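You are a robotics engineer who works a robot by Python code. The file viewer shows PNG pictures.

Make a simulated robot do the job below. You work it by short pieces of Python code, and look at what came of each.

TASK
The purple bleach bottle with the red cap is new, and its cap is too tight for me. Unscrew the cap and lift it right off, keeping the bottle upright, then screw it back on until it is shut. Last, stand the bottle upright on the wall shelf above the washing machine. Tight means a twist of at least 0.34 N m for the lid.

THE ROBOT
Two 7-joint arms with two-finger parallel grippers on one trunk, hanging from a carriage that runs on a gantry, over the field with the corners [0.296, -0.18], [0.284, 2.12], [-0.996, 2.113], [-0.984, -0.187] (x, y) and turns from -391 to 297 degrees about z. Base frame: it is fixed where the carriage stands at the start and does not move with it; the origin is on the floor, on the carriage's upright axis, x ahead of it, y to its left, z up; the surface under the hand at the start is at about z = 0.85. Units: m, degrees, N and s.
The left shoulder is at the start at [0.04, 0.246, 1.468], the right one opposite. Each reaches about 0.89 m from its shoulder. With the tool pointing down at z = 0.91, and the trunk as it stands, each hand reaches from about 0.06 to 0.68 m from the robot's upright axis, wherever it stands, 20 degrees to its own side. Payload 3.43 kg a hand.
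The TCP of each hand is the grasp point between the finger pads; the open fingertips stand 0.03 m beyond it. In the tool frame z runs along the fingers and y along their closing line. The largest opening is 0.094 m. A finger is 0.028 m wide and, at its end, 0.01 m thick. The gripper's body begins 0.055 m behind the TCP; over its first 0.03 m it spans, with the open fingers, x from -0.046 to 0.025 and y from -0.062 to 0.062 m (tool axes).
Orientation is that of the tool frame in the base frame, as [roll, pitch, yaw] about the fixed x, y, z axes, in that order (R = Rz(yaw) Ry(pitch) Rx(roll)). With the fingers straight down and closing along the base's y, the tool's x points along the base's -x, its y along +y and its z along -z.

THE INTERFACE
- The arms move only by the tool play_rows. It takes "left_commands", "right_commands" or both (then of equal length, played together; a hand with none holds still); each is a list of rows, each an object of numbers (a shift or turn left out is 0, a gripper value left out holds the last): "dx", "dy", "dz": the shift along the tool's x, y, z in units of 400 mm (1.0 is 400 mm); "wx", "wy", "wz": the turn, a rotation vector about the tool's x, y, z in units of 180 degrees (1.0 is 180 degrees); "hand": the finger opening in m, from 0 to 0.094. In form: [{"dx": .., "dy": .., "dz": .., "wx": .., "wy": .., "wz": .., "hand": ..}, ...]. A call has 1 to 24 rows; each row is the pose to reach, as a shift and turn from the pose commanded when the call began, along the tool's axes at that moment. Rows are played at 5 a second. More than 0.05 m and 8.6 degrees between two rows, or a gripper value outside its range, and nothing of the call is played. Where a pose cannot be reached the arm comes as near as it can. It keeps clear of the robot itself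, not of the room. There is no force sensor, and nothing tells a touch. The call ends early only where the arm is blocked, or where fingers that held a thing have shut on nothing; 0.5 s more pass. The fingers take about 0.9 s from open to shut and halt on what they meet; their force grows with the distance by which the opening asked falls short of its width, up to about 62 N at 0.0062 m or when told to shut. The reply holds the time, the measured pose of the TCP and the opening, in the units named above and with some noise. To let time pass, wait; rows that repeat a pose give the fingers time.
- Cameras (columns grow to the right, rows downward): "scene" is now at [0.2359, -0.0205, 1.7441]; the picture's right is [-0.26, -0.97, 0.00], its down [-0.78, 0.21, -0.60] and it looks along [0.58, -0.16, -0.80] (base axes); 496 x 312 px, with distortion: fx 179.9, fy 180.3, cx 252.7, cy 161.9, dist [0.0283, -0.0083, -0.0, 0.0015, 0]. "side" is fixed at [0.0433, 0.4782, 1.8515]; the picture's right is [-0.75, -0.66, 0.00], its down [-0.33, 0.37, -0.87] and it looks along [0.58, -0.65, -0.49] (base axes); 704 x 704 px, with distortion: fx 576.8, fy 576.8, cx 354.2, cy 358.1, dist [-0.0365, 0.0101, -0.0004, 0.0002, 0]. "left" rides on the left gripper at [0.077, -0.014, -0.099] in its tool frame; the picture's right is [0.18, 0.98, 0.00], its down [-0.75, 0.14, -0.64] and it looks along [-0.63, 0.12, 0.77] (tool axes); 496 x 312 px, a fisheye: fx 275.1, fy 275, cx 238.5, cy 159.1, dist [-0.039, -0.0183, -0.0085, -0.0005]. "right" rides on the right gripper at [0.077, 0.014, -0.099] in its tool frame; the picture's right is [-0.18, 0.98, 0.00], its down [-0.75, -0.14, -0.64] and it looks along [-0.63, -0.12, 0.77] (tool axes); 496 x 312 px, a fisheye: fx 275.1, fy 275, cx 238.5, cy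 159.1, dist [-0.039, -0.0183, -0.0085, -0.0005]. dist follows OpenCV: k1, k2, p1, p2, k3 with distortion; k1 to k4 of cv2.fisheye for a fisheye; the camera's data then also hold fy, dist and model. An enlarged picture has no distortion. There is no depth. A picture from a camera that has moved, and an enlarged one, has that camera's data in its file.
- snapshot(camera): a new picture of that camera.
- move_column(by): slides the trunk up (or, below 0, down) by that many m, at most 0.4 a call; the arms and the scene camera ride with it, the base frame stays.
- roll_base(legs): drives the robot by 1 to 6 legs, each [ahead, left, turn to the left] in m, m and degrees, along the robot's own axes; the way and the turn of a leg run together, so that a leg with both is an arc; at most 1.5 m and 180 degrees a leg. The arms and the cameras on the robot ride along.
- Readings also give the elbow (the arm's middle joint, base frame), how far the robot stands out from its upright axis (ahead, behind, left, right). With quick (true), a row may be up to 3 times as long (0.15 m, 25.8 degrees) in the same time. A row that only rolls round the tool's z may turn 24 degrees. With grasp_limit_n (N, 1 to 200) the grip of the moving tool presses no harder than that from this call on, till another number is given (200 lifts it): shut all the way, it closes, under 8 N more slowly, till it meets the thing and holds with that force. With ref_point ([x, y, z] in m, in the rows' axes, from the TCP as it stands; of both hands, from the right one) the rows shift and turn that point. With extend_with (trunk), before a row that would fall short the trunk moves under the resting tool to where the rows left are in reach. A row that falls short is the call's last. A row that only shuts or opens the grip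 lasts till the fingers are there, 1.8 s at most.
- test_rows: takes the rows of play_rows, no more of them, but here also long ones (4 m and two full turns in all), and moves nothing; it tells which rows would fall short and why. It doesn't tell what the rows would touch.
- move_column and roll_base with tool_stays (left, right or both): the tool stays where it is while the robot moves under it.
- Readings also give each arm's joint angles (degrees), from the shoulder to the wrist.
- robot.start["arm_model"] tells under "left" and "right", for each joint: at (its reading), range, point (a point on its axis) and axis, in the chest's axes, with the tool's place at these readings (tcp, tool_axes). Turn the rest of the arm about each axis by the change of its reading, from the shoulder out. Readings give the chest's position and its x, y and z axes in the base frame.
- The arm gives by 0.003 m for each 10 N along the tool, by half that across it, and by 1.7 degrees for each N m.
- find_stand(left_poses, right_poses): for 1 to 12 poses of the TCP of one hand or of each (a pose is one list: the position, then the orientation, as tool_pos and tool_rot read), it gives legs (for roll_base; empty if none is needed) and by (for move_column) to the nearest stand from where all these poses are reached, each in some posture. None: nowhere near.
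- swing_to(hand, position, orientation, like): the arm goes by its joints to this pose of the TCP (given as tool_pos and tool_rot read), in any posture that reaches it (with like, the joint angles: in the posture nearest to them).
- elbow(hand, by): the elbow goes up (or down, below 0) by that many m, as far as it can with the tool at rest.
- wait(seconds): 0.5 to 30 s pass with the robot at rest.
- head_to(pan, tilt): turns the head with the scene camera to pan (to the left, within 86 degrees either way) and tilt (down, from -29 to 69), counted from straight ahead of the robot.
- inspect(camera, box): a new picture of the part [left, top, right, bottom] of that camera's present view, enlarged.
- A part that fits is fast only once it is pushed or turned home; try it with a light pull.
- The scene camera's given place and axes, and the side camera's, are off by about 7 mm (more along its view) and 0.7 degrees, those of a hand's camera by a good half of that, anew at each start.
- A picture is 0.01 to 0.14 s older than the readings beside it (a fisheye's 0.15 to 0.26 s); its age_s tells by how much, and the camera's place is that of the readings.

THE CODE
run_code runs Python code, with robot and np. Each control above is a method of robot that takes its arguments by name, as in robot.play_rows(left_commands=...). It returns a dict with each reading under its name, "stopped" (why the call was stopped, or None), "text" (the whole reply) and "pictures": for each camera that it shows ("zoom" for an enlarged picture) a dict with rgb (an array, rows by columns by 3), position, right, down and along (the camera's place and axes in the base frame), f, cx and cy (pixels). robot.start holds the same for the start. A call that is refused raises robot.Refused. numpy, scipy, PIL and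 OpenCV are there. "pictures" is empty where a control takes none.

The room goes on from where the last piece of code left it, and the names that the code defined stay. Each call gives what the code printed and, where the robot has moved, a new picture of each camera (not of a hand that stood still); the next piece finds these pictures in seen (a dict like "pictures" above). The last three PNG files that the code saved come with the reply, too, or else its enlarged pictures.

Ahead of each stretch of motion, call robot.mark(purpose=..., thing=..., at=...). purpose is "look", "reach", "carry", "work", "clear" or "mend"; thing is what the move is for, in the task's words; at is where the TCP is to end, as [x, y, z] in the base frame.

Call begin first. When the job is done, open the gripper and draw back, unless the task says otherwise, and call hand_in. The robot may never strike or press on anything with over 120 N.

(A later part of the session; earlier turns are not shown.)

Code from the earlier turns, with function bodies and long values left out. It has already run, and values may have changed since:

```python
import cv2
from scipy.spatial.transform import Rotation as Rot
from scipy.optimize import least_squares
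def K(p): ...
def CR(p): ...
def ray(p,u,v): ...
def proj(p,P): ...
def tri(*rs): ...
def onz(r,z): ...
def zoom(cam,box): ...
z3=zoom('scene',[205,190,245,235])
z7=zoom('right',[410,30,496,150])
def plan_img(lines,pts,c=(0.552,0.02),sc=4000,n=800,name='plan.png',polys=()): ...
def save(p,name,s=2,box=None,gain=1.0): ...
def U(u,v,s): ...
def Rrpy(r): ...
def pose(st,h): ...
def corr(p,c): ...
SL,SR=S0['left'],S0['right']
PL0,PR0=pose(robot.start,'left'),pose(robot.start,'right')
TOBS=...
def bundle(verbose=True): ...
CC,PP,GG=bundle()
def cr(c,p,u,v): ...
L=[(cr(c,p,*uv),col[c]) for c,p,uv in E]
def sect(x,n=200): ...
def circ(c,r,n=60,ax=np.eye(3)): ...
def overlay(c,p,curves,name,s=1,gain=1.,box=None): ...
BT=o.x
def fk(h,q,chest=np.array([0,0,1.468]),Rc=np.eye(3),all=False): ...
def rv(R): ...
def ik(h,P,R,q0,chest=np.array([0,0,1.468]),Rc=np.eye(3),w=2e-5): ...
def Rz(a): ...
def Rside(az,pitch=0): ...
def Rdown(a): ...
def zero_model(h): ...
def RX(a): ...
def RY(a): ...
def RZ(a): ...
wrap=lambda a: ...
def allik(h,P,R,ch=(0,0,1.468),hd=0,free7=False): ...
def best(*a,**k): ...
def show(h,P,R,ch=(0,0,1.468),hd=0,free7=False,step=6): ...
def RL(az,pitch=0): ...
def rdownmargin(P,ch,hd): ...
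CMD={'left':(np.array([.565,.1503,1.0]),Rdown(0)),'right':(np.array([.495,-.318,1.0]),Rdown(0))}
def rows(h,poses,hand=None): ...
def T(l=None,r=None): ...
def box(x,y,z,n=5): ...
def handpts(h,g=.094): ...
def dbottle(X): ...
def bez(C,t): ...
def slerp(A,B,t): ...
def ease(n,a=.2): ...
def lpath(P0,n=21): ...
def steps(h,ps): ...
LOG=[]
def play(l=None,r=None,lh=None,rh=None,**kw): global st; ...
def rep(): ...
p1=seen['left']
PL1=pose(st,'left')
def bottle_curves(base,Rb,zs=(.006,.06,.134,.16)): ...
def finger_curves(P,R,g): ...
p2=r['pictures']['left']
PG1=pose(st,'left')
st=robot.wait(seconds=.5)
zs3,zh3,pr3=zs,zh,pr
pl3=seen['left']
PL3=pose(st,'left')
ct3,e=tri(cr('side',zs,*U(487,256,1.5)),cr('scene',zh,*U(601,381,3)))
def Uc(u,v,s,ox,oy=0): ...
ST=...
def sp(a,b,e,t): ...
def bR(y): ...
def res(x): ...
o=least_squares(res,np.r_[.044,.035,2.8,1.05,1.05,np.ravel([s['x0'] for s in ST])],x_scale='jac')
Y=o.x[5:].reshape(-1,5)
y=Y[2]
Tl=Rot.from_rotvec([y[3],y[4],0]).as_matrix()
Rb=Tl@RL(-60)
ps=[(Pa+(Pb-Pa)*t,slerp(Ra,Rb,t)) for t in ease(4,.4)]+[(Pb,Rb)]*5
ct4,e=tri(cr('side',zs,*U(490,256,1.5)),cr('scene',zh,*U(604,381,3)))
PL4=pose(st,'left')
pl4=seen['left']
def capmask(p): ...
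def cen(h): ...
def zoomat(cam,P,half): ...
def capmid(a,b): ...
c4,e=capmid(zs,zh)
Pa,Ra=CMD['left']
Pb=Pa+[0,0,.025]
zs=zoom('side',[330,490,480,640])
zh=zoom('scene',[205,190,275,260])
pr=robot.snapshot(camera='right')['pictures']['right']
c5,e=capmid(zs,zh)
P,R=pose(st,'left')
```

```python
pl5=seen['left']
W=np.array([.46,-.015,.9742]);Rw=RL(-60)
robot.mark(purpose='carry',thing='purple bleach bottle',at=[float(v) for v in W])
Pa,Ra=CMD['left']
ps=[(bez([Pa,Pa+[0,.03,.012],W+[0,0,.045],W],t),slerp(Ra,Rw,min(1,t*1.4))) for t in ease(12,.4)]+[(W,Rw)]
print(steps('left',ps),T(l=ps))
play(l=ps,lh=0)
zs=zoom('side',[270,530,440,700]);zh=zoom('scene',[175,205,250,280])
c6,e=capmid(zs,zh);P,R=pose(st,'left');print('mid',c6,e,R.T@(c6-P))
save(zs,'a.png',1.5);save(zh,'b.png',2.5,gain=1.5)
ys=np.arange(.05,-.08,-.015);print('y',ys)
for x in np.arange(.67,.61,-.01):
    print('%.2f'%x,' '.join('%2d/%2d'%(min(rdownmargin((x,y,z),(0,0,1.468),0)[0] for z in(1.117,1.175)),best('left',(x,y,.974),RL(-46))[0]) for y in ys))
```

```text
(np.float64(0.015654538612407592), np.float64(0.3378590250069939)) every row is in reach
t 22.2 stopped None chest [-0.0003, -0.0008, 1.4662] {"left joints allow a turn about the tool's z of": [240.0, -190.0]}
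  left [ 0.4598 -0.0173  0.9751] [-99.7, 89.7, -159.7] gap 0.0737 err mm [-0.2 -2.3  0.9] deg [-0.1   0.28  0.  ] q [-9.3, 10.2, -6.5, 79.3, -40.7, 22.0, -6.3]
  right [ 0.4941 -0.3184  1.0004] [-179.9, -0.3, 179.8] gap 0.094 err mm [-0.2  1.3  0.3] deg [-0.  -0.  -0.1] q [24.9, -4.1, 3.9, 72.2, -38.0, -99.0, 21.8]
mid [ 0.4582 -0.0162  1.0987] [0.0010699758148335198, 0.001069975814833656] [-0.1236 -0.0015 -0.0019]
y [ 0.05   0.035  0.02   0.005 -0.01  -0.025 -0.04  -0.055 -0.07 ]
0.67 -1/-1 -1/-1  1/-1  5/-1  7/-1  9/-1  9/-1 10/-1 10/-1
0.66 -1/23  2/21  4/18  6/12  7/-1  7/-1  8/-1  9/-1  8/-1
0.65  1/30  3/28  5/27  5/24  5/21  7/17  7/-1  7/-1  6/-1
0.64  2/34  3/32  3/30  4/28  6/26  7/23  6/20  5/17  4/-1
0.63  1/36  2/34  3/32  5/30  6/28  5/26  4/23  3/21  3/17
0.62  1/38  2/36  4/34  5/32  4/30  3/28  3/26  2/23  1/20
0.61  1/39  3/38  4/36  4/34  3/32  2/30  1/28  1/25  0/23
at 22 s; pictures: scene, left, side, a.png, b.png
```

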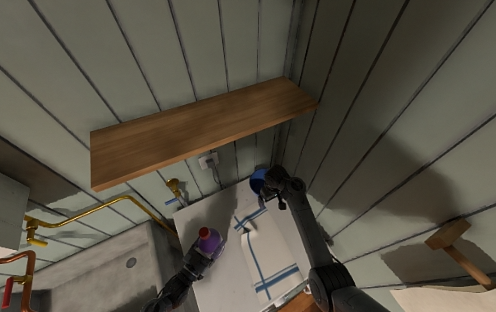

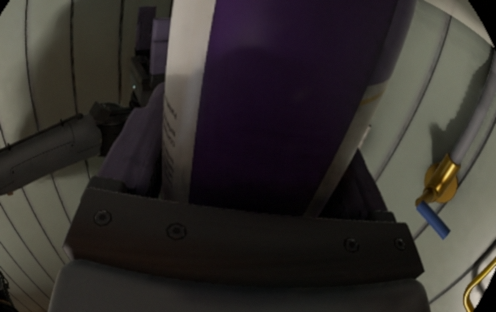

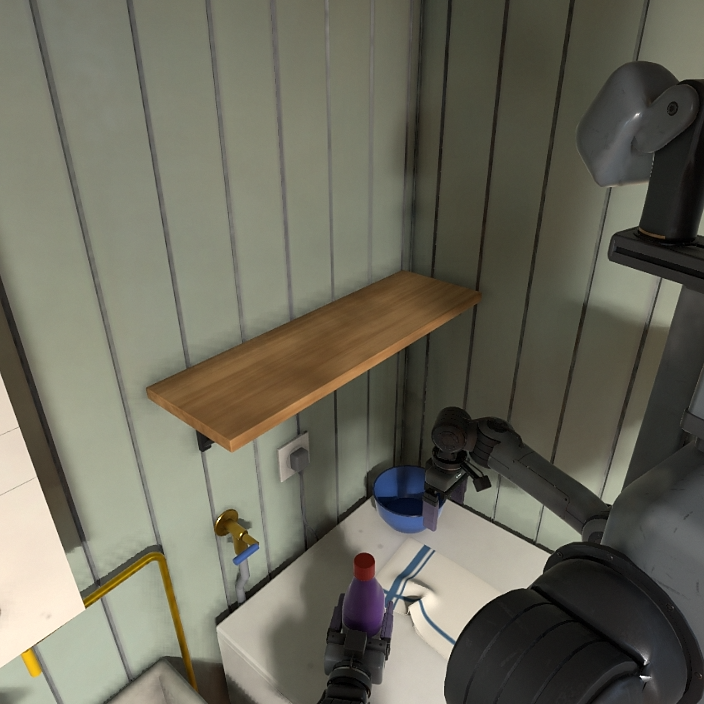

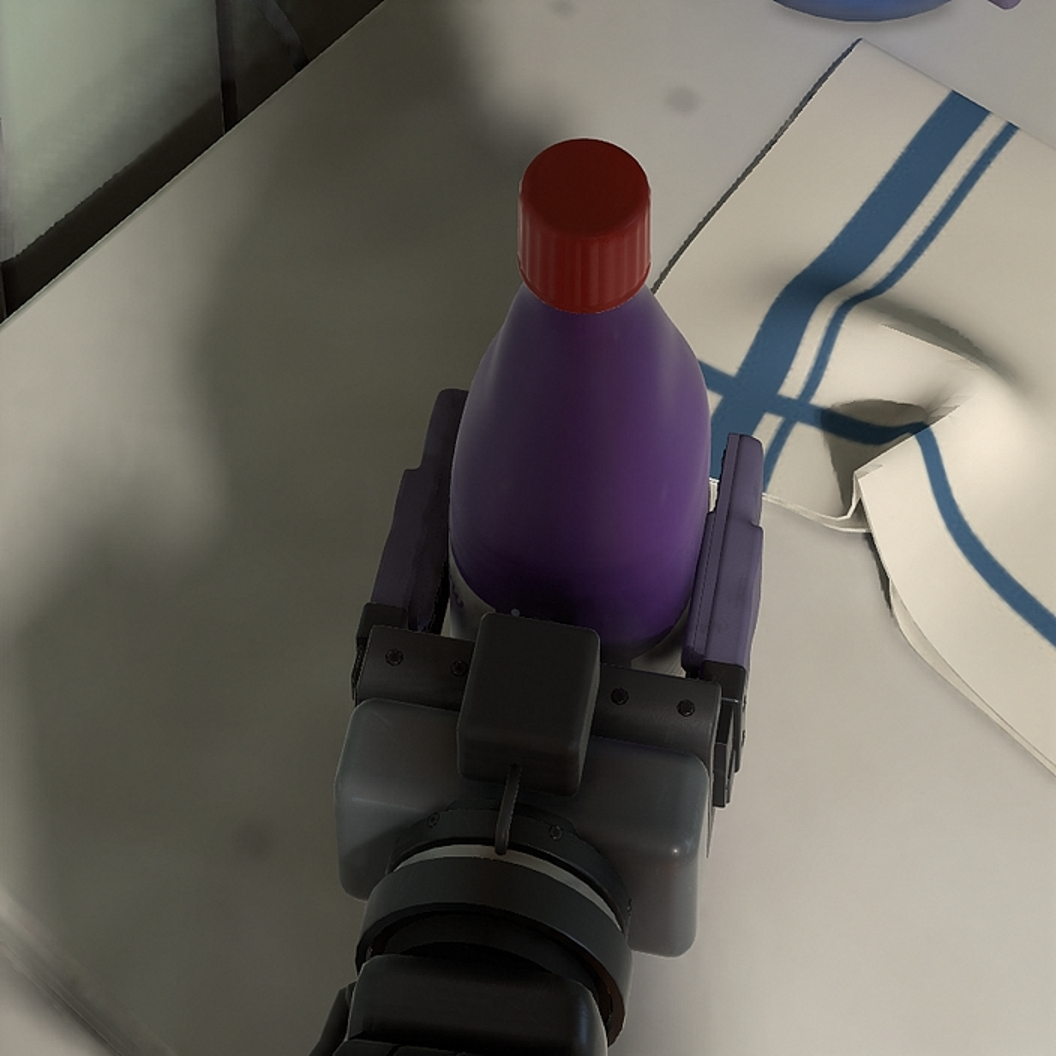

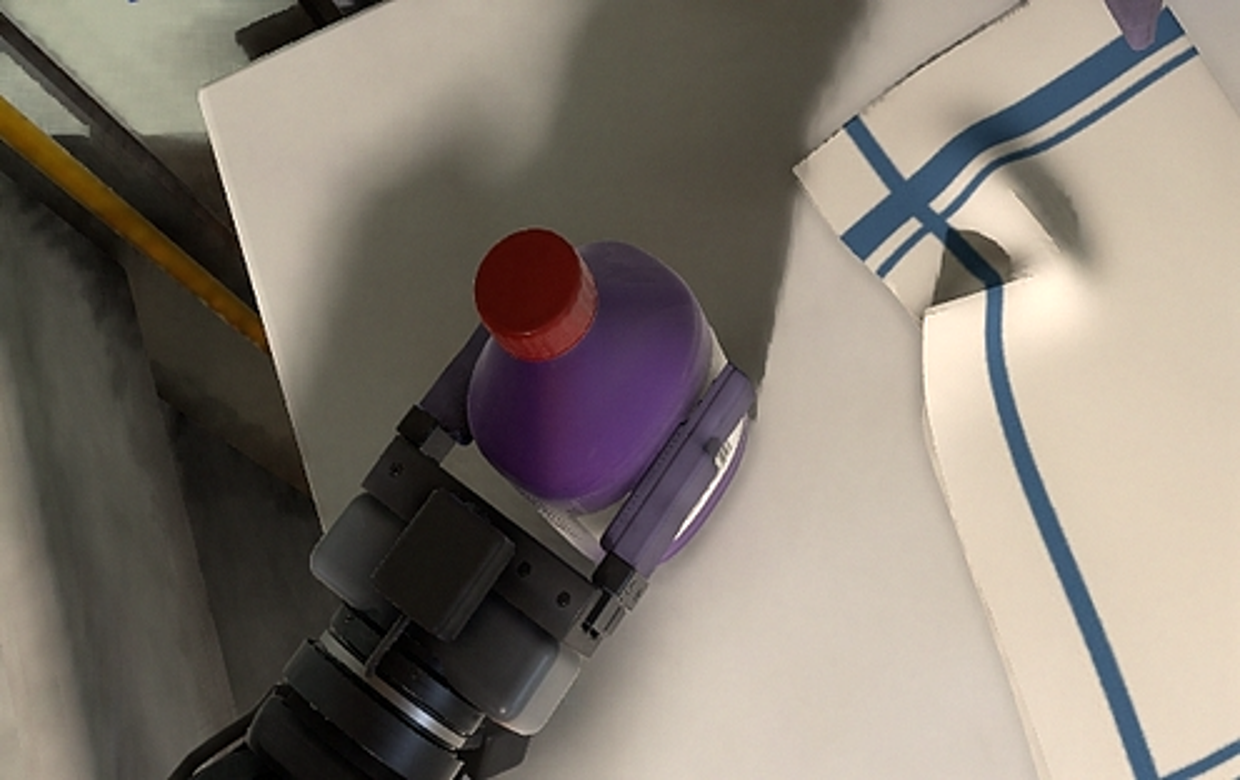

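```python
zs6,zh6,pl6=zs,zh,seen['left'];PL6=pose(st,'left');PR6=pose(st,'right')
robot.mark(purpose='reach',thing='red cap',at=[.459,-.016,1.118])
st=robot.roll_base(legs=[[-.19,.108,0]],tool_stays='left')
print(st['text']);CMD['right']=pose(st,'right');rep()
zs=zoomat('side',c6-[0,0,.06],70);zh=zoomat('scene',c6-[0,0,.08],28)
c7,e=capmid(zs,zh);P,R=pose(st,'left');print('mid',c7,e,R.T@(c7-P))
pr=robot.snapshot(camera='right')['pictures']['right']
save(zs,'a.png',1.5);save(zh,'b.png',2.5,gain=1.5);save(pr,'c.png',2.5,gain=1.5)
```

```text
t: 27.1
left_tool_pos: [0.4602, -0.0168, 0.9751]
left_tool_rot: [-73.9, 89.7, -133.8]
left_finger_gap: 0.0737
left_joint angles: [34.8, -2.8, -23.8, 21.0, -30.5, 36.7, -6.7]
left_elbow: [0.1467, 0.2968, 1.2065]
right_tool_pos: [0.3375, -0.1679, 1.0008]
right_tool_rot: [-179.9, -0.3, 179.8]
right_finger_gap: 0.094
right_joint angles: [24.9, -4.1, 3.9, 72.2, -38.0, -99.0, 21.8]
right_elbow: [-0.0081, -0.1187, 1.1755]
trunk travel left (down, up): [-0.781, 0.0]
robot x, y, heading: [-0.1555, 0.1519, -14.3]
stands out: [0.694, 0.094, 0.307, 0.307]
chest position: [-0.1554, 0.1504, 1.4671]
chest axes: [[0.9696, -0.2447, -0.0001], [0.2447, 0.9696, 0.0001], [0.0001, -0.0001, 1.0]]
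head pan, tilt: [-15.1, 53.4]
t 27.1 stopped None chest [-0.1554, 0.1504, 1.4671] {}
  left [ 0.4602 -0.0168  0.9751] [-73.9, 89.7, -133.8] gap 0.0737 err mm [ 0.2 -1.8  0.9] deg [-0.22  0.21  0.1 ] q [34.8, -2.8, -23.8, 21.0, -30.5, 36.7, -6.7]
  right [ 0.3375 -0.1679  1.0008] [-179.9, -0.3, 179.8] gap 0.094 err mm [0. 0. 0.] deg [0. 0. 0.] q [24.9, -4.1, 3.9, 72.2, -38.0, -99.0, 21.8]
mid [ 0.4597 -0.0162  1.0974] [0.0009782604297981915, 0.0009782604297982089] [-0.1223 -0.0007 -0.0005]
at 27 s; pictures: scene, right, left, side, a.png, b.png, c.png
```

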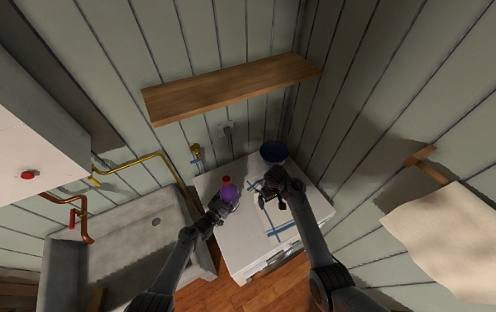

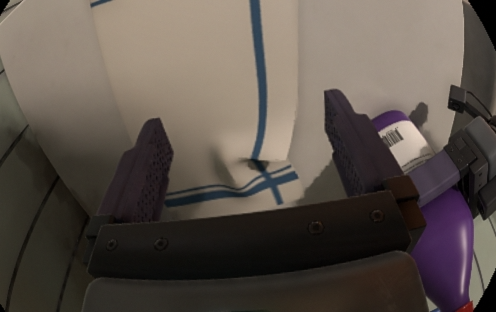

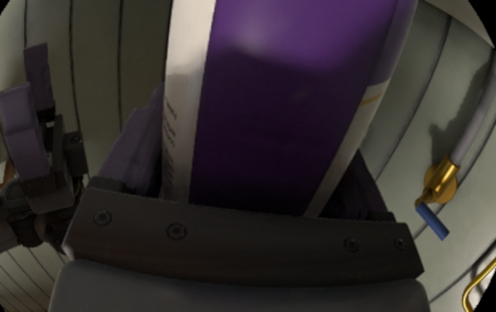

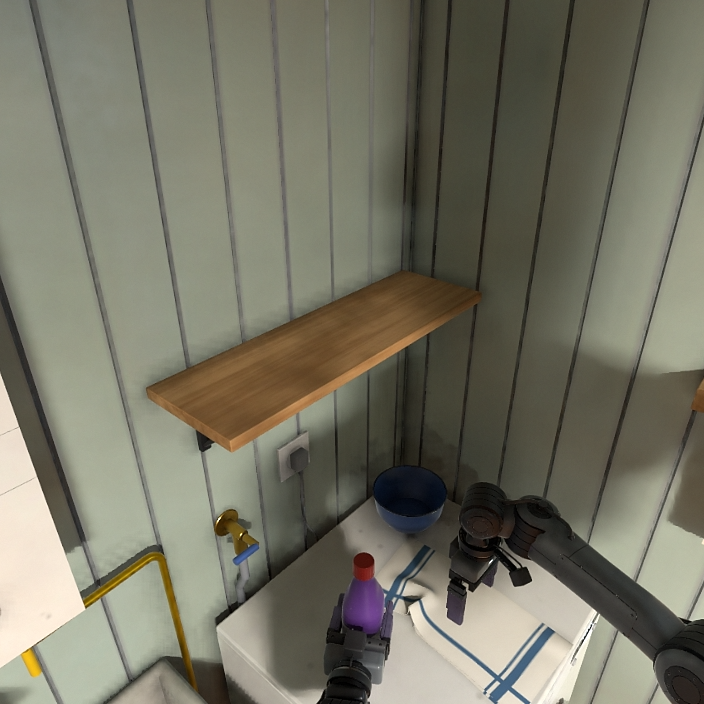

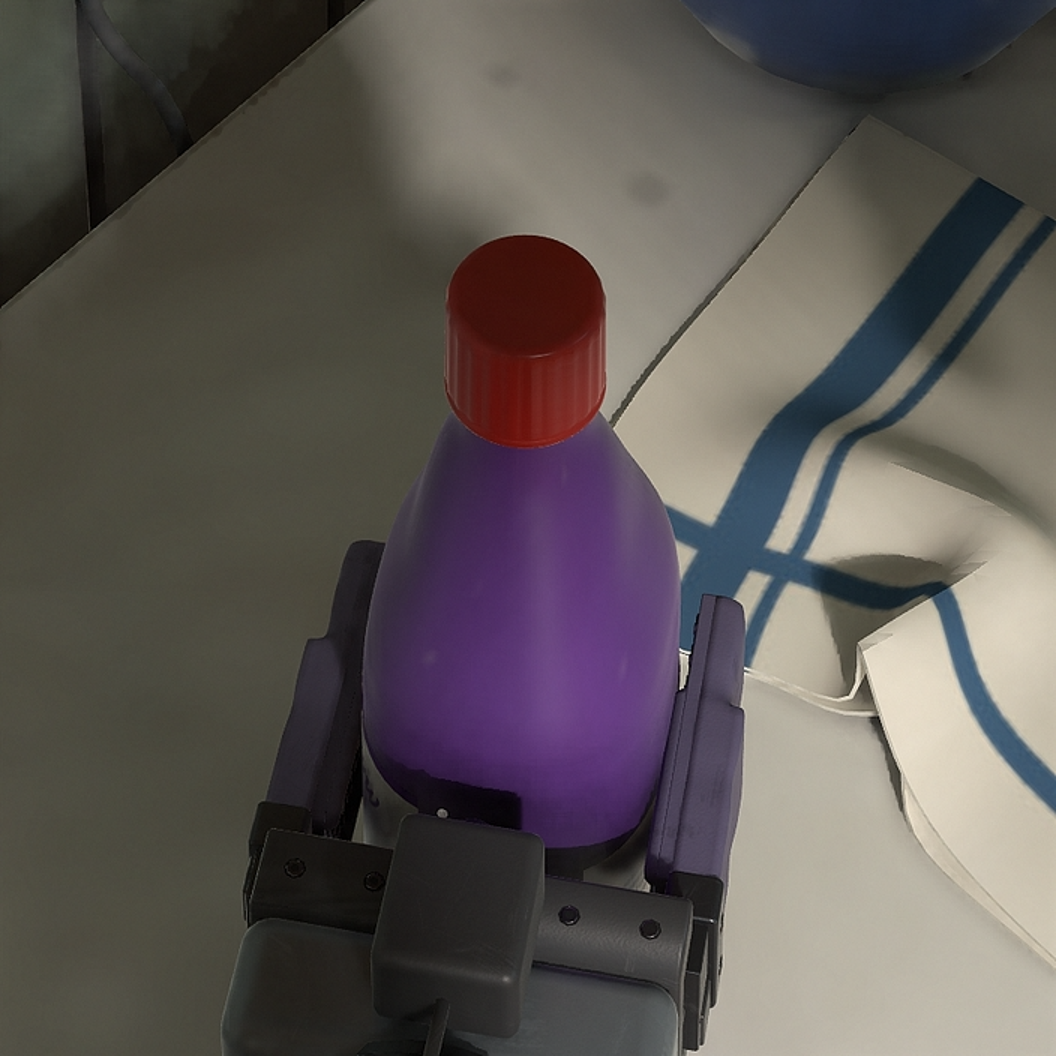

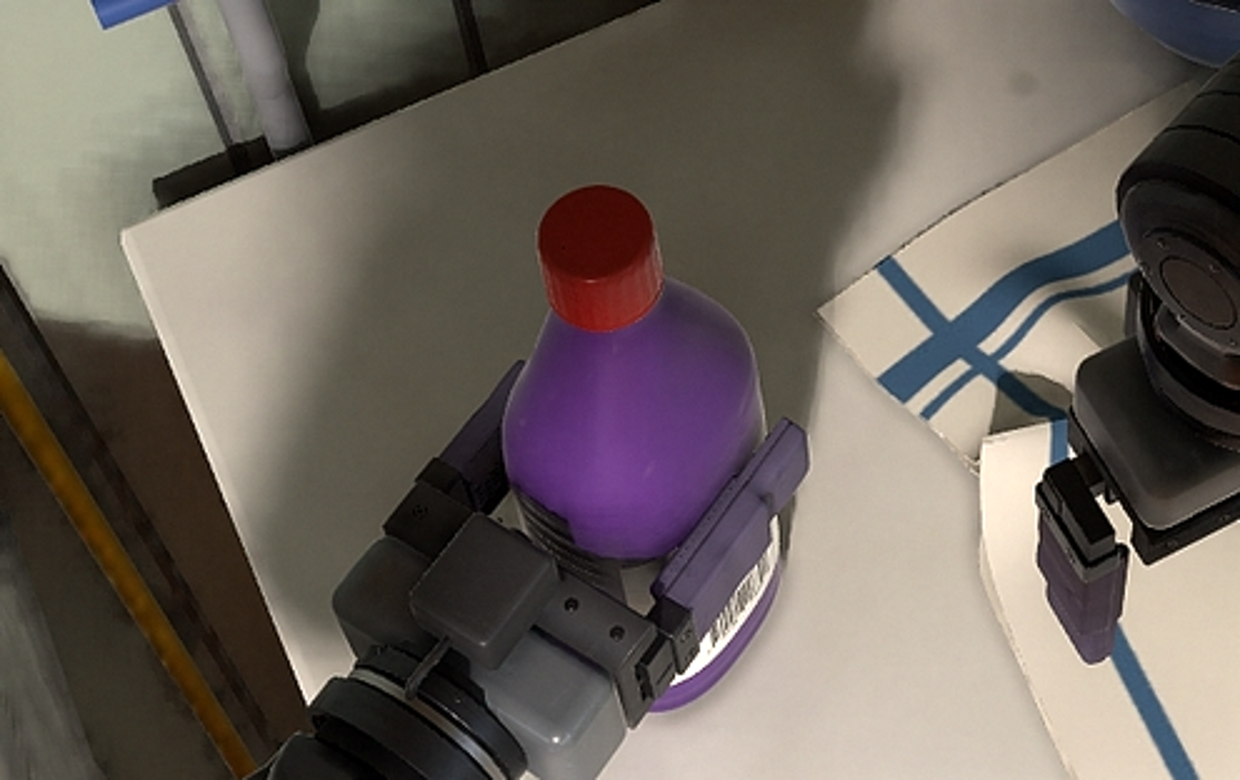

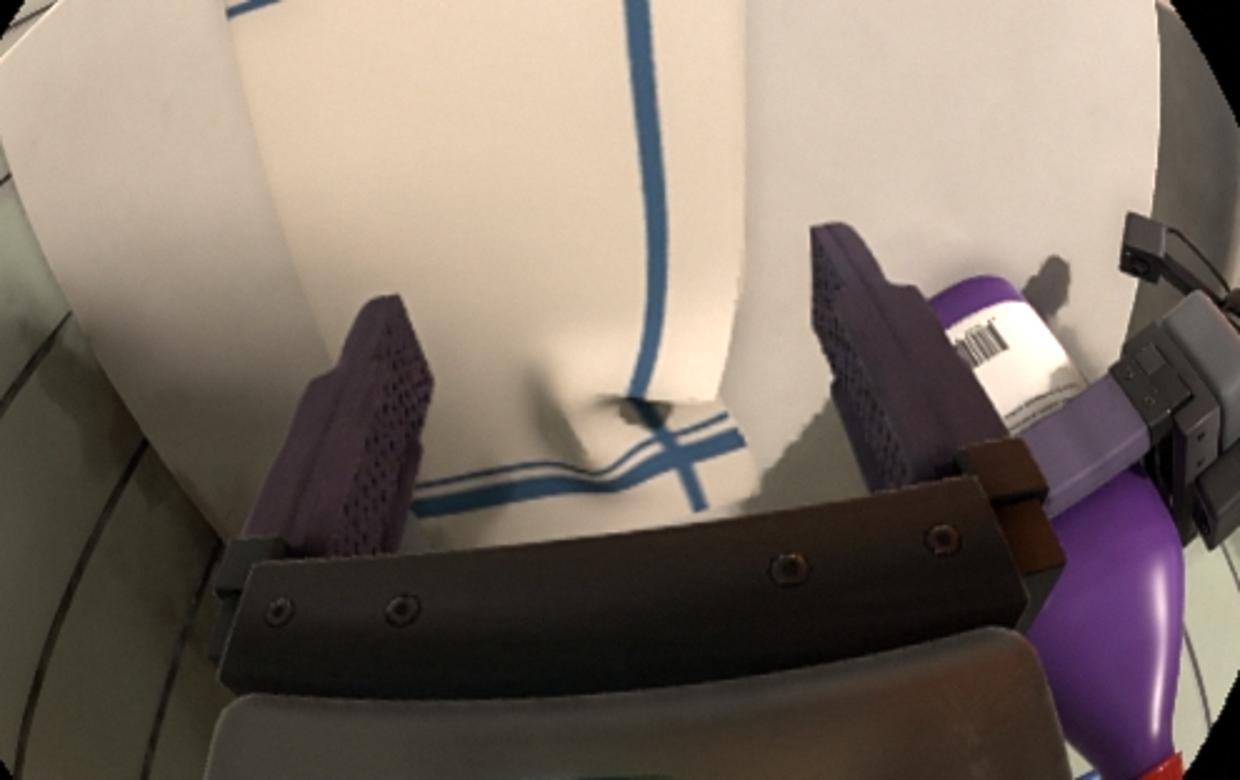

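```python
zs7,zh7,pl7=zs,zh,seen['left'];PL7=pose(st,'left');S7=dict(seen)
CAP=np.array([.4595,-.0163,1.1185]);A0=-160
Pa,Ra=CMD['right']
def rpath(n=24):
    out=[]
    for i,t in enumerate(ease(n,.15)):
        a=A0*min(1,(i+.6)/19.6)
        out.append((bez([Pa,(.40,-.19,1.07),(.445,-.09,1.20),CAP+[0,0,.075],CAP+[0,0,.06],CAP],t),Rdown(a)))
    return out
path=rpath();print(steps('right',path))
def dbot(X,c=CAP):
    r=np.linalg.norm(X[:,:2]-c[:2],axis=1);zz=np.linspace(.85,1.112,60);rr=np.interp(zz,[.85,1.01,1.08,1.112],[.045,.045,.018,.018])
    return np.min(np.hypot(np.maximum(r[:,None]-rr,0),X[:,2:]-zz))
ch=np.array([-.1555,.1519,1.468]);q=np.array(st['right_joint angles'])
G=np.linspace(.094,.06,24)
for (P,R),g in zip(path,G):
    X=P+handpts('right',g)@R.T;q,e=ik('right',P,R,q,ch,Rz(-14.2));print(P,round(dbot(X),3),np.round(q),round(e,4))
print(T(r=path))
for a1 in(160,180,200):
    print(a1,T(r=path[3::4]+[(CAP,Rdown(a)) for a in np.linspace(A0,a1,13)[1:]]+[(CAP+[0,0,d],Rdown(a1)) for d in(.03,.06,.08,.1)]))
```

```text
(np.float64(0.023951554042740263), np.float64(8.163265306122476))
[ 0.3417 -0.1692  1.0056] 0.085 [  25.   -4.    4.   73.  -36. -100.   24.] 0.0
[ 0.3497 -0.1705  1.0155] 0.08 [  26.   -4.    3.   73.  -32. -100.   29.] 0.0
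[ 0.3612 -0.1697  1.0312] 0.075 [  28.   -5.    2.   72.  -28. -102.   35.] 0.0
[ 0.3739 -0.1653  1.0506] 0.072 [  31.   -5.    1.   72.  -24. -103.   40.] 0.0
[ 0.3858 -0.1577  1.07  ] 0.065 [  33.   -6.   -0.   71.  -20. -105.   46.] 0.0
[ 0.3966 -0.1478  1.0888] 0.06 [  35.   -7.   -2.   70.  -16. -106.   52.] 0.0
[ 0.4066 -0.1362  1.1063] 0.056 [  37.   -7.   -4.   70.  -11. -108.   58.] 0.0
[ 0.4155 -0.1234  1.1223] 0.05 [  39.   -8.   -6.   69.   -7. -109.   65.] 0.0
[ 0.4235 -0.1101  1.1364] 0.046 [  41.   -9.   -8.   67.   -3. -109.   71.] 0.0
[ 0.4305 -0.0967  1.1484] 0.041 [  43.  -10.  -11.   66.    1. -110.   78.] 0.0
[ 0.4366 -0.0836  1.1581] 0.039 [  45.  -10.  -13.   64.    5. -110.   84.] 0.0
[ 0.4419 -0.0712  1.1655] 0.039 [  46.  -11.  -15.   63.    9. -110.   91.] 0.0
[ 0.4463 -0.0598  1.1707] 0.041 [  48.  -12.  -16.   61.   13. -110.   97.] 0.0
[ 0.4499 -0.0495  1.1736] 0.039 [  49.  -13.  -18.   59.   16. -110.  103.] 0.0
[ 0.4528 -0.0406  1.1744] 0.035 [  50.  -14.  -20.   57.   20. -109.  109.] 0.0
[ 0.4551 -0.0332  1.1731] 0.033 [  51.  -14.  -21.   55.   24. -109.  114.] 0.0
[ 0.4568 -0.0272  1.1699] 0.03 [  52.  -15.  -22.   53.   28. -108.  120.] 0.0
[ 0.458  -0.0227  1.1649] 0.026 [  52.  -16.  -23.   51.   31. -107.  125.] 0.0
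[ 0.4587 -0.0196  1.1581] 0.021 [  53.  -16.  -23.   49.   35. -106.  131.] 0.0
[ 0.4592 -0.0176  1.1497] 0.016 [  53.  -17.  -23.   47.   38. -104.  136.] 0.0
[ 0.4594 -0.0166  1.1396] 0.014 [  52.  -18.  -22.   46.   38. -102.  136.] 0.0
[ 0.4595 -0.0163  1.1298] 0.013 [  52.  -18.  -21.   44.   37. -101.  136.] 0.0
[ 0.4595 -0.0163  1.1225] 0.013 [ 52. -18. -21.  44.  37. -99. 136.] 0.0
[ 0.4595 -0.0163  1.1185] 0.012 [ 52. -19. -20.  43.  37. -99. 136.] 0.0
every row is in reach
160 every row is in reach
180 every row is in reach
200 every row is in reach
at 27 s; pictures: scene, side
```

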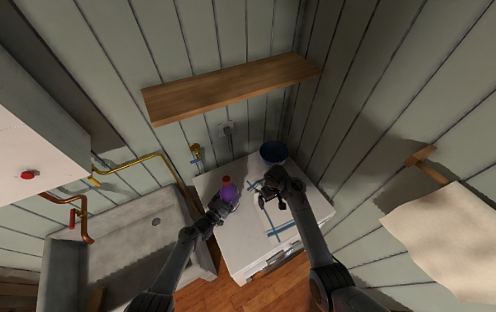

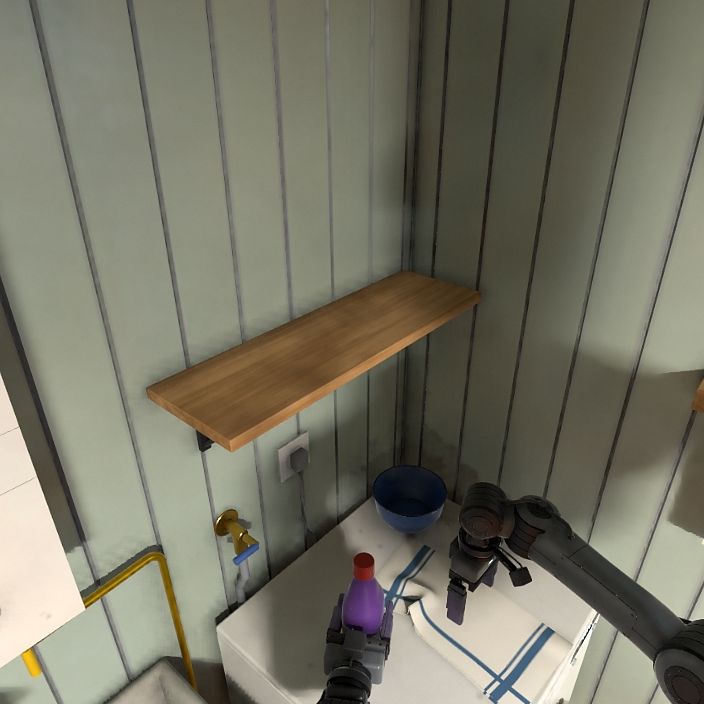

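```python
path=rpath(23);path.append(path[-1]);print(steps('right',path))
robot.mark(purpose='reach',thing='red cap',at=[float(v) for v in CAP])
play(r=path,rh=[.094]*6+list(np.linspace(.09,.06,10))+[.06]*8)
def look(z=1.10,gain=1.6):
    global zs,zh,pr
    C=np.array([CAP[0],CAP[1],z])
    zs=zoomat('side',C,45);zh=zoomat('scene',C,17);pr=robot.snapshot(camera='right')['pictures']['right']
    save(zs,'a.png',1.2,gain=gain);save(zh,'b.png',2,gain=gain);save(pr,'c.png',2.5,gain=gain)
look()
def capcv(top,R=np.eye(3)): return [circ(np.array(top)-R@[0,0,z],r,ax=R) for z,r in((.001,.017),(.027,.0178))]
cv=capcv([CAP[0],CAP[1],1.1115])+finger_curves(*pose(st,'right'),st['right_finger_gap'])
overlay('side',zs,cv,'a.png',1.2,1.6);overlay('scene',zh,cv,'b.png',2,1.6);overlay('right',pr,cv,'c.png',2.5,1.6)
```

```text
(np.float64(0.02500770921809128), np.float64(8.163265306122476))
t 32.1 stopped None chest [-0.1556, 0.1504, 1.4668] {"right joints allow a turn about the tool's z of": [50.0, -360.0]}
  left [ 0.4599 -0.0156  0.9756] [-83.0, 89.6, -142.9] gap 0.0737 err mm [-0.1 -0.6  1.4] deg [-0.24  0.32  0.1 ] q [34.3, -2.6, -23.2, 22.0, -30.9, 35.9, -7.0]
  right [ 0.4582 -0.0167  1.1174] [-179.7, 0.0, 20.2] gap 0.0604 err mm [-1.3 -0.4 -1.1] deg [0.28 0.1  0.2 ] q [52.1, -18.9, -19.8, 42.0, 38.0, -98.0, 134.8]
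at 32 s; pictures: scene, right, left, side, a.png, b.png, c.png
```

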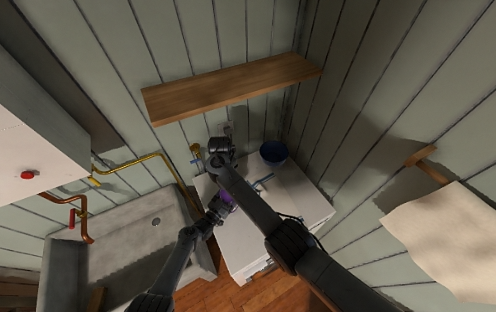

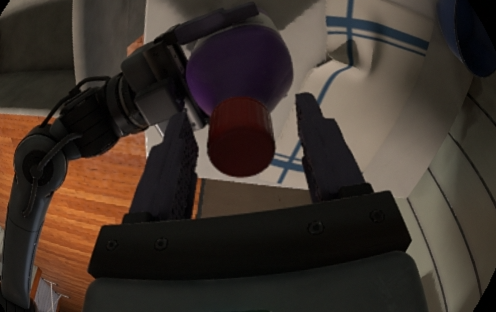

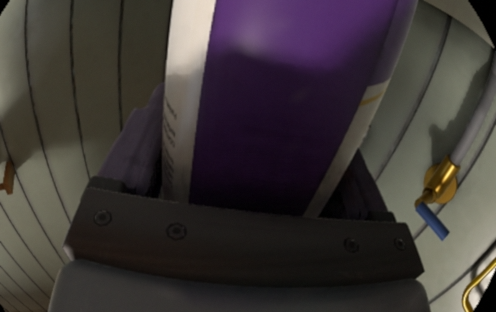

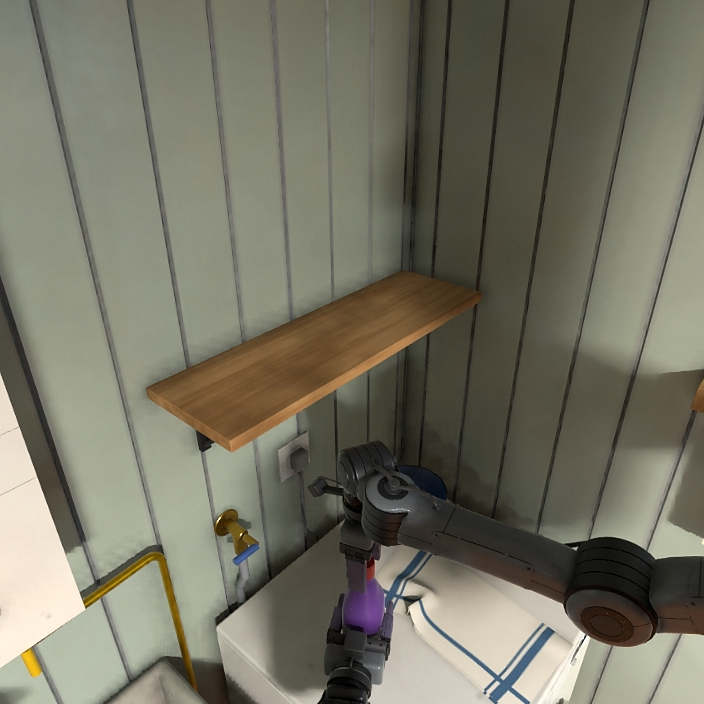

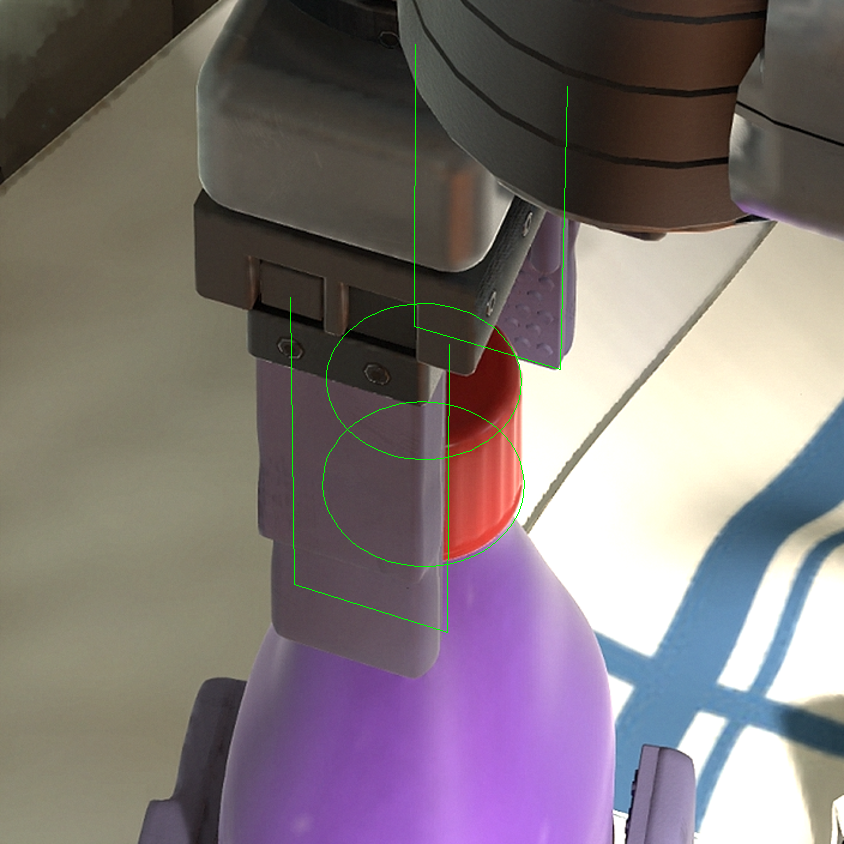

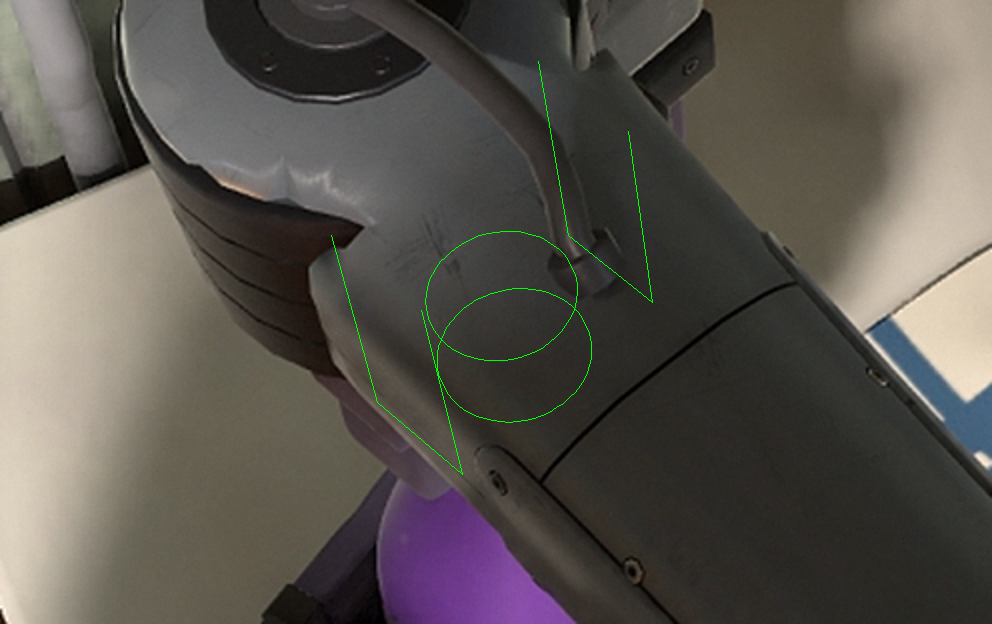

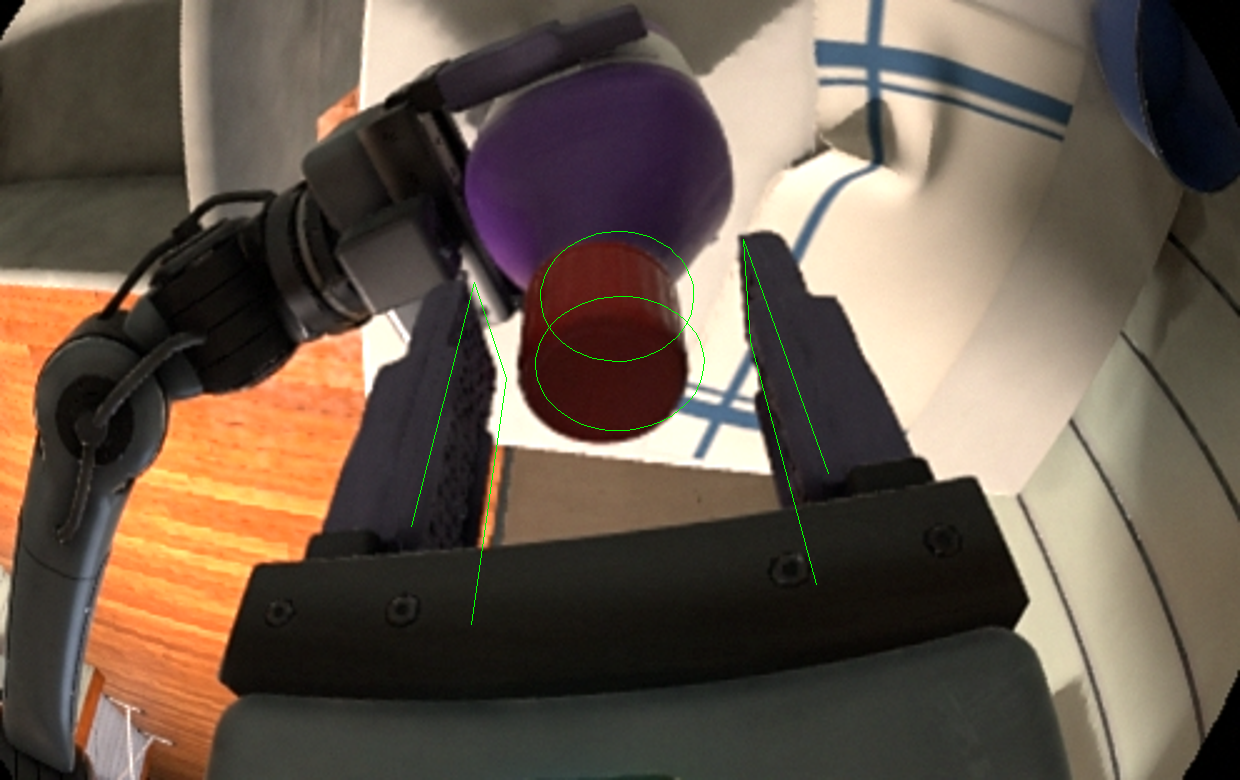

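```python
PR8=pose(st,'right');pr8=pr;zs8=zs
for p,(P,R) in[(SR,PR0),(pr3,pose(LOG[3][1],'right')),(pr8,PR8)]:
    print(R.T@(p['position']-P),R.T@p['along'],R.T@p['right'])
for p,(P,R) in[(SL,PL0),(p1,PL1),(p2,PG1),(pl3,PL3),(pl4,PL4),(pl6,PL6),(pl7,PL7),(seen['left'],pose(st,'left'))]:
    print('L',R.T@(p['position']-P),p['position'])
zr=zoom('right',[170,70,330,190])
overlay('right',zr,cv,'c.png',2.5,2.5)
save(pr,'b.png',6,box=(160,70,340,200),gain=3)
```

```text
[ 0.0774  0.0146 -0.099 ] [-0.633  -0.1168  0.7654] [-0.1849  0.9828 -0.0029]
[ 0.0769  0.0127 -0.0984] [-0.6323 -0.1177  0.7657] [-0.1833  0.9831 -0.0002]
[ 0.0792  0.0136 -0.0995] [-0.6312 -0.1184  0.7665] [-0.1842  0.9829  0.0001]
L [ 0.0778 -0.0132 -0.0993] [0.4872 0.137  1.0995]
L [ 0.0756 -0.0142 -0.0993] [0.5373 0.2122 0.9024]
L [ 0.0777 -0.0145 -0.1003] [0.5358 0.1181 0.9005]
L [ 0.0778 -0.015  -0.1005] [ 0.412  -0.0342  0.9189]
L [ 0.0769 -0.0157 -0.1009] [ 0.4011 -0.0386  0.8957]
L [ 0.076  -0.014  -0.1013] [0.3966 0.0633 0.8993]
L [ 0.0779 -0.0132 -0.1   ] [0.3983 0.0628 0.8971]
L [ 0.0792 -0.0136 -0.1001] [0.3975 0.0638 0.8964]
at 32 s; pictures: c.png, b.png
```

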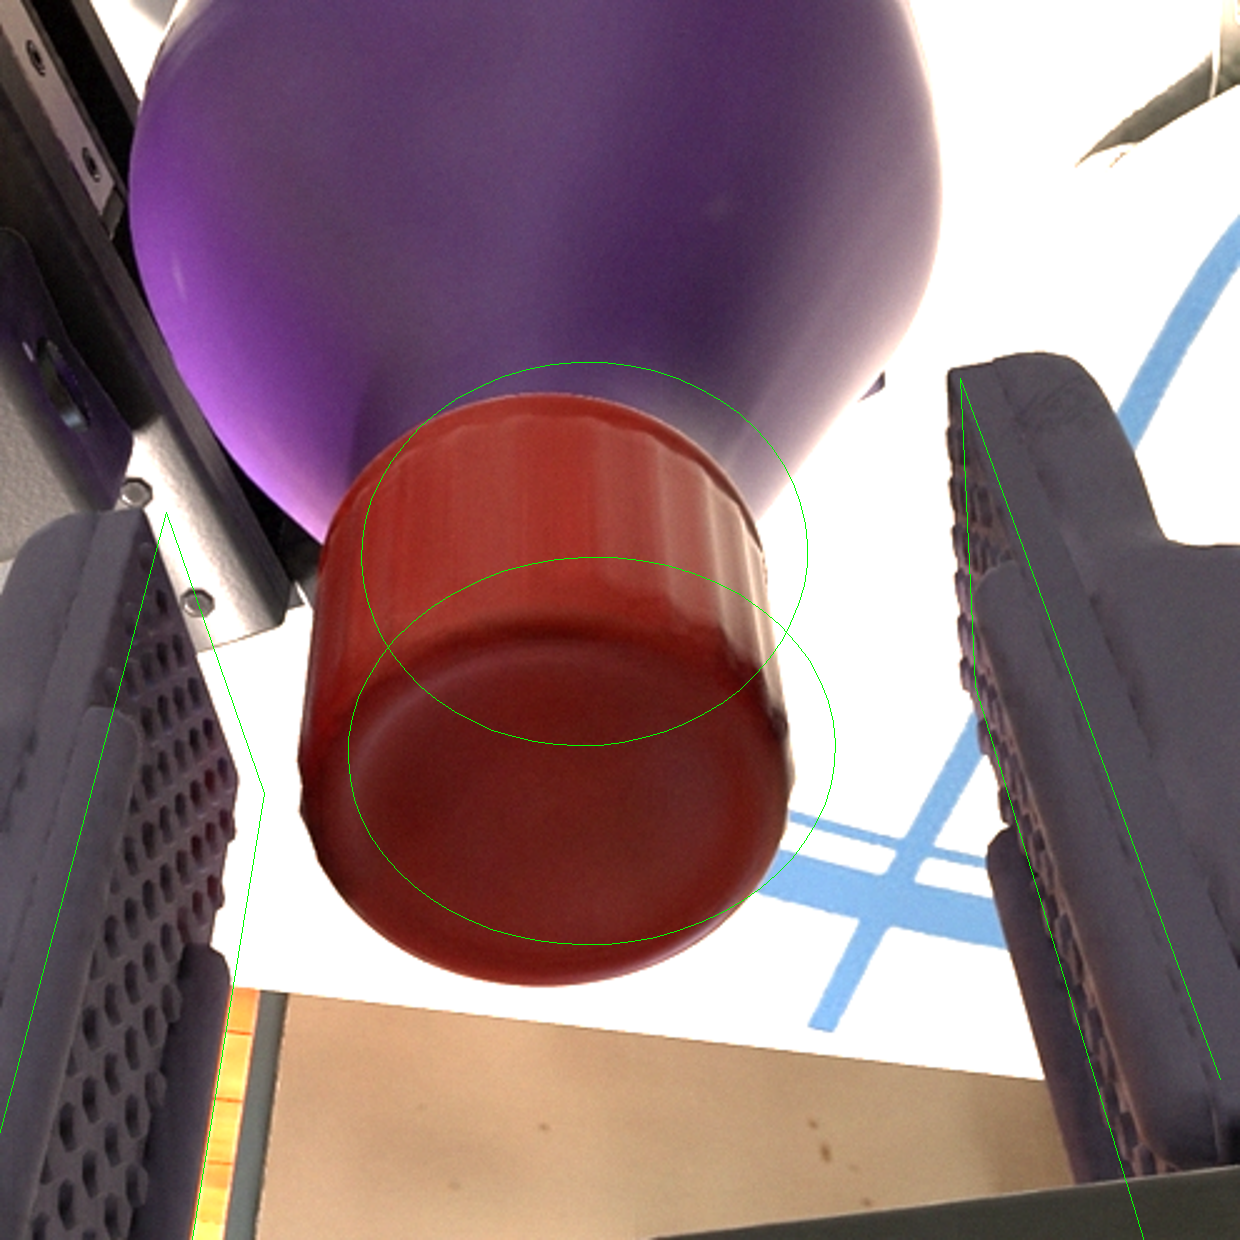

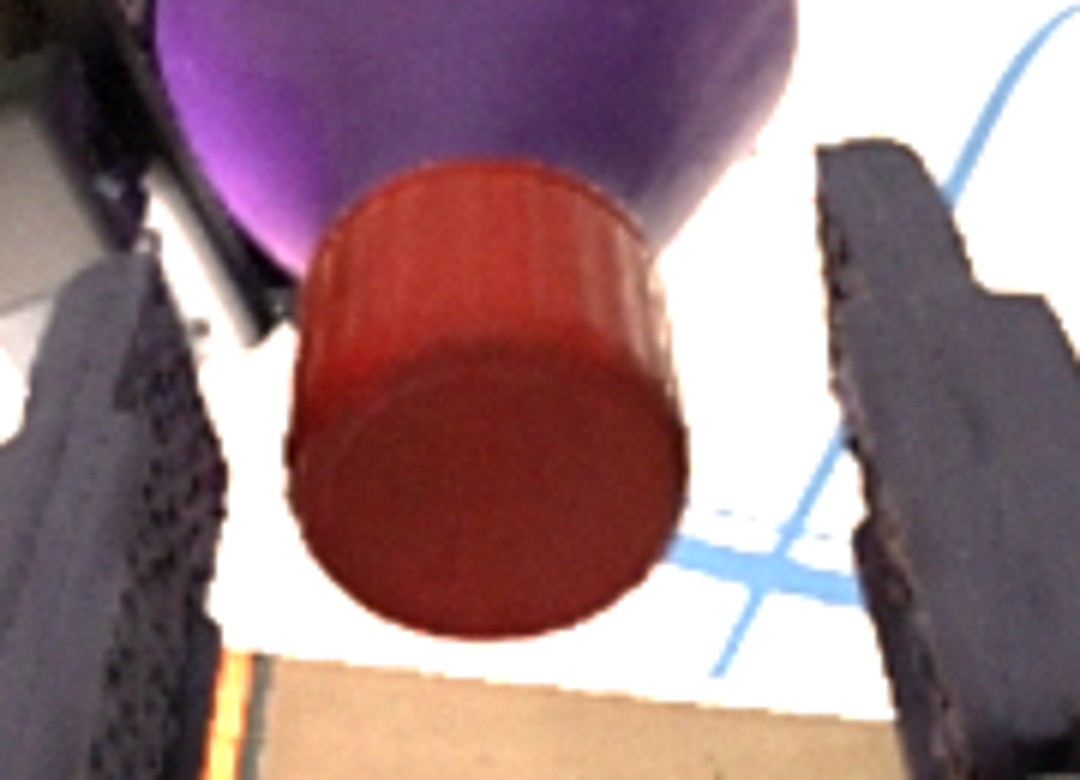

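```python
al=np.array([-.6312,-.1184,.7665]);ri=np.array([-.1842,.9829,0]);MT=dict(position=np.array([.0775,.0140,-.0992]),along=al,right=ri,down=np.cross(al,ri))
def tcam(p): q=dict(p);q.update(MT);return q
zr8=zr;g8=.0604/2
FO=[(zr8,U(141,510,2.5),lambda g:(g[4],-g8-g[9],g[5])),(zr8,U(238,775,2.5),lambda g:(-g[4],-g8-g[9],g[5])),(zr8,U(948,371,2.5),lambda g:(g[4],g8+g[9],g[5])),
(zr8,U(133,716,2.5),lambda g:(g[6],-g8-g[7],g[8])),(zr8,U(222,950,2.5),lambda g:(-g[6],-g8-g[7],g[8])),(zr8,U(977,578,2.5),lambda g:(g[6],g8+g[7],g[8])),(zr8,U(988,843,2.5),lambda g:(-g[6],g8+g[7],g[8]))]
FO+=[(p,uv,fn) for c,p,uv,_,fn in TOBS if c=='right']
g0=np.r_[GG[:6],.014,.001,0,0];gs=np.array([.001,.001,.001,.001,.001,.0005,.001,.002,.01,.0007])
def res(x):
    r=list((x[:3]-CC['right'][:3])/np.radians(.2))+list((x[3:6]-CC['right'][3:])/.002)+list((x[6:]-g0)/gs)
    for p,uv,fn in FO: r+=list((proj(corr(tcam(p),x[:6]),fn(x[6:]))[0]-uv)/p['f']/.003)
    return r
o=least_squares(res,np.r_[CC['right'],g0],x_scale=.01);CT=o.x[:6];print(np.degrees(CT[:3]),CT[3:],o.x[6:],np.round(o.fun[16:],1))
CC['rt']=CT
capm=np.vstack([circ([0,0,z],r,120) for z,r in((0,.0155),(.001,.0168),(.0025,.0174),(.0255,.0180),(.027,.0178))])
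def support(pts):
    t=np.linspace(0,2*np.pi,36,endpoint=False);return (np.reshape(pts,(-1,2))@np.array([np.cos(t),np.sin(t)])).max(0)
# check the cap model against the side/scene views
def fitcap(views,x0,sgn,extra=lambda x:[]):
    S=[support(capmask(p).astype(float))+.5 for c,p in views]
    def res(x):
        r=[]
        for (c,p),s in zip(views,S): r+=list((support(proj(corr(p,CC[c]),x[:3]+capm*[x[3],x[3],sgn*x[4]]))-s)/p['f']*np.linalg.norm(x[:3]-p['position'])/.0003)
        return np.r_[r,extra(x)]
    o=least_squares(res,np.r_[x0,1,1],x_scale=[.01]*3+[1,1]);return o.x,np.sqrt(np.mean(o.fun**2))
xw,e=fitcap([('side',zs7),('scene',zh7)],[.46,-.016,1.1115],-1);print('world',xw,e)
print('world3',fitcap([('side',zs3),('scene',zh3)],ct3,-1))
for zz in(None,.003,.006):
    print(zz,fitcap([('rt',tcam(zr8))],[0,0,.006],1,lambda x:[(x[3]-xw[3])/.003,(x[4]-xw[4])/.01] if zz is None else [(x[2]-zz)/.0001]))
print('expected',PR8[1].T@(xw[:3]-PR8[0]))
```

```text
[ 0.1339 -0.1263 -0.1159] [-0.003  -0.002  -0.0058] [ 0.0243 -0.0626  0.0211  0.0384  0.0131  0.0298  0.0112 -0.002   0.0053  0.0003] [ 0.1 -0.5 -0.1 -0.1 -0.2 -0.1 -0.5 -0.7  0.3  0.4 -0.1  0.1  0.2  0.1 -0.   0.2 -0.  -0.5 -0.   0.   0.   0.3  0.4  0.3  0.2  0.3  0.1  0.3]
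world [ 0.4602 -0.0166  1.112   0.9726  0.9974] 4.34153889580174
world3 (array([ 0.4606, -0.1114,  1.1157,  0.9869,  1.0611]), np.float64(0.8504123218701268))
None (array([-0.0155, -0.007 ,  0.0483,  0.9547,  0.7671]), np.float64(10.420392469765579))
0.003 (array([ 0.019 , -0.0003,  0.0029,  0.711 , -0.0367]), np.float64(4.550661484845896))
0.006 (array([ 0.0171, -0.0006,  0.0059,  0.7314, -0.0378]), np.float64(4.686136590884268))
expected [0.0019 0.0006 0.0054]
at 32 s; pictures: none, as the robot has not moved
```

```python
from scipy.spatial import ConvexHull
def fitcap2(views,x0,sgn,extra=lambda x:[]):
    def res(x):
        r=[]
        for c,p,pts in views:
            H=ConvexHull(proj(corr(p,CC[c]),x[:3]+capm*[x[3],x[3],sgn*x[4]])).equations
            r+=list((np.array(pts)@H[:,:2].T+H[:,2]).max(1)/p['f']*np.linalg.norm(x[:3]-p['position'])/.0002)
        return np.r_[r,extra(x)]
    o=least_squares(res,np.r_[x0,1,1],x_scale=[.01]*3+[1,1]);return o.x,round(float(np.sqrt(np.mean(o.fun**2))),2)
o8=[U(*q,2.5) for q in[(555,393),(450,412),(660,418),(370,468),(735,484),(323,545),(764,555),(308,670),(783,700),(299,765),(794,775),(312,850),(784,833),(370,927),(740,905),(450,972),(650,966),(545,986)]]
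o7s=[U(*q,1.5) for q in[(527,235),(470,253),(585,255),(446,305),(606,305),(445,382),(606,385),(470,430),(580,431),(525,447)]]
o7h=[U(*q,2.5) for q in[(600,185),(555,203),(640,202),(538,245),(656,235),(545,290),(663,281),(565,321),(645,318),(603,332)]]
xw,e=fitcap2([('side',zs7,o7s),('scene',zh7,o7h)],[.46,-.016,1.1115],-1);print(xw,e,'expected',PR8[1].T@(xw[:3]-PR8[0]))
for zz in(None,.002,.004,.006):
    print(zz,fitcap2([('rt',tcam(zr8),o8)],[0,0,.006],1,lambda x:[(x[3]-xw[3])/.003,(x[4]-xw[4])/.01] if zz is None else [(x[2]-zz)/.0001]))
```

```text
[ 0.4603 -0.0162  1.1143  0.9933  1.0589] 0.96 expected [0.0021 0.0002 0.0031]
None (array([-0.0014, -0.0021,  0.0029,  0.9932,  1.0597]), 0.4)
0.002 (array([-0.0007, -0.0019,  0.002 ,  0.9839,  1.0536]), 0.41)
0.004 (array([-0.0023, -0.0022,  0.004 ,  1.0027,  1.0738]), 0.41)
0.006 (array([-0.0039, -0.0025,  0.006 ,  1.0216,  1.094 ]), 0.42)
at 32 s; pictures: none, as the robot has not moved
```

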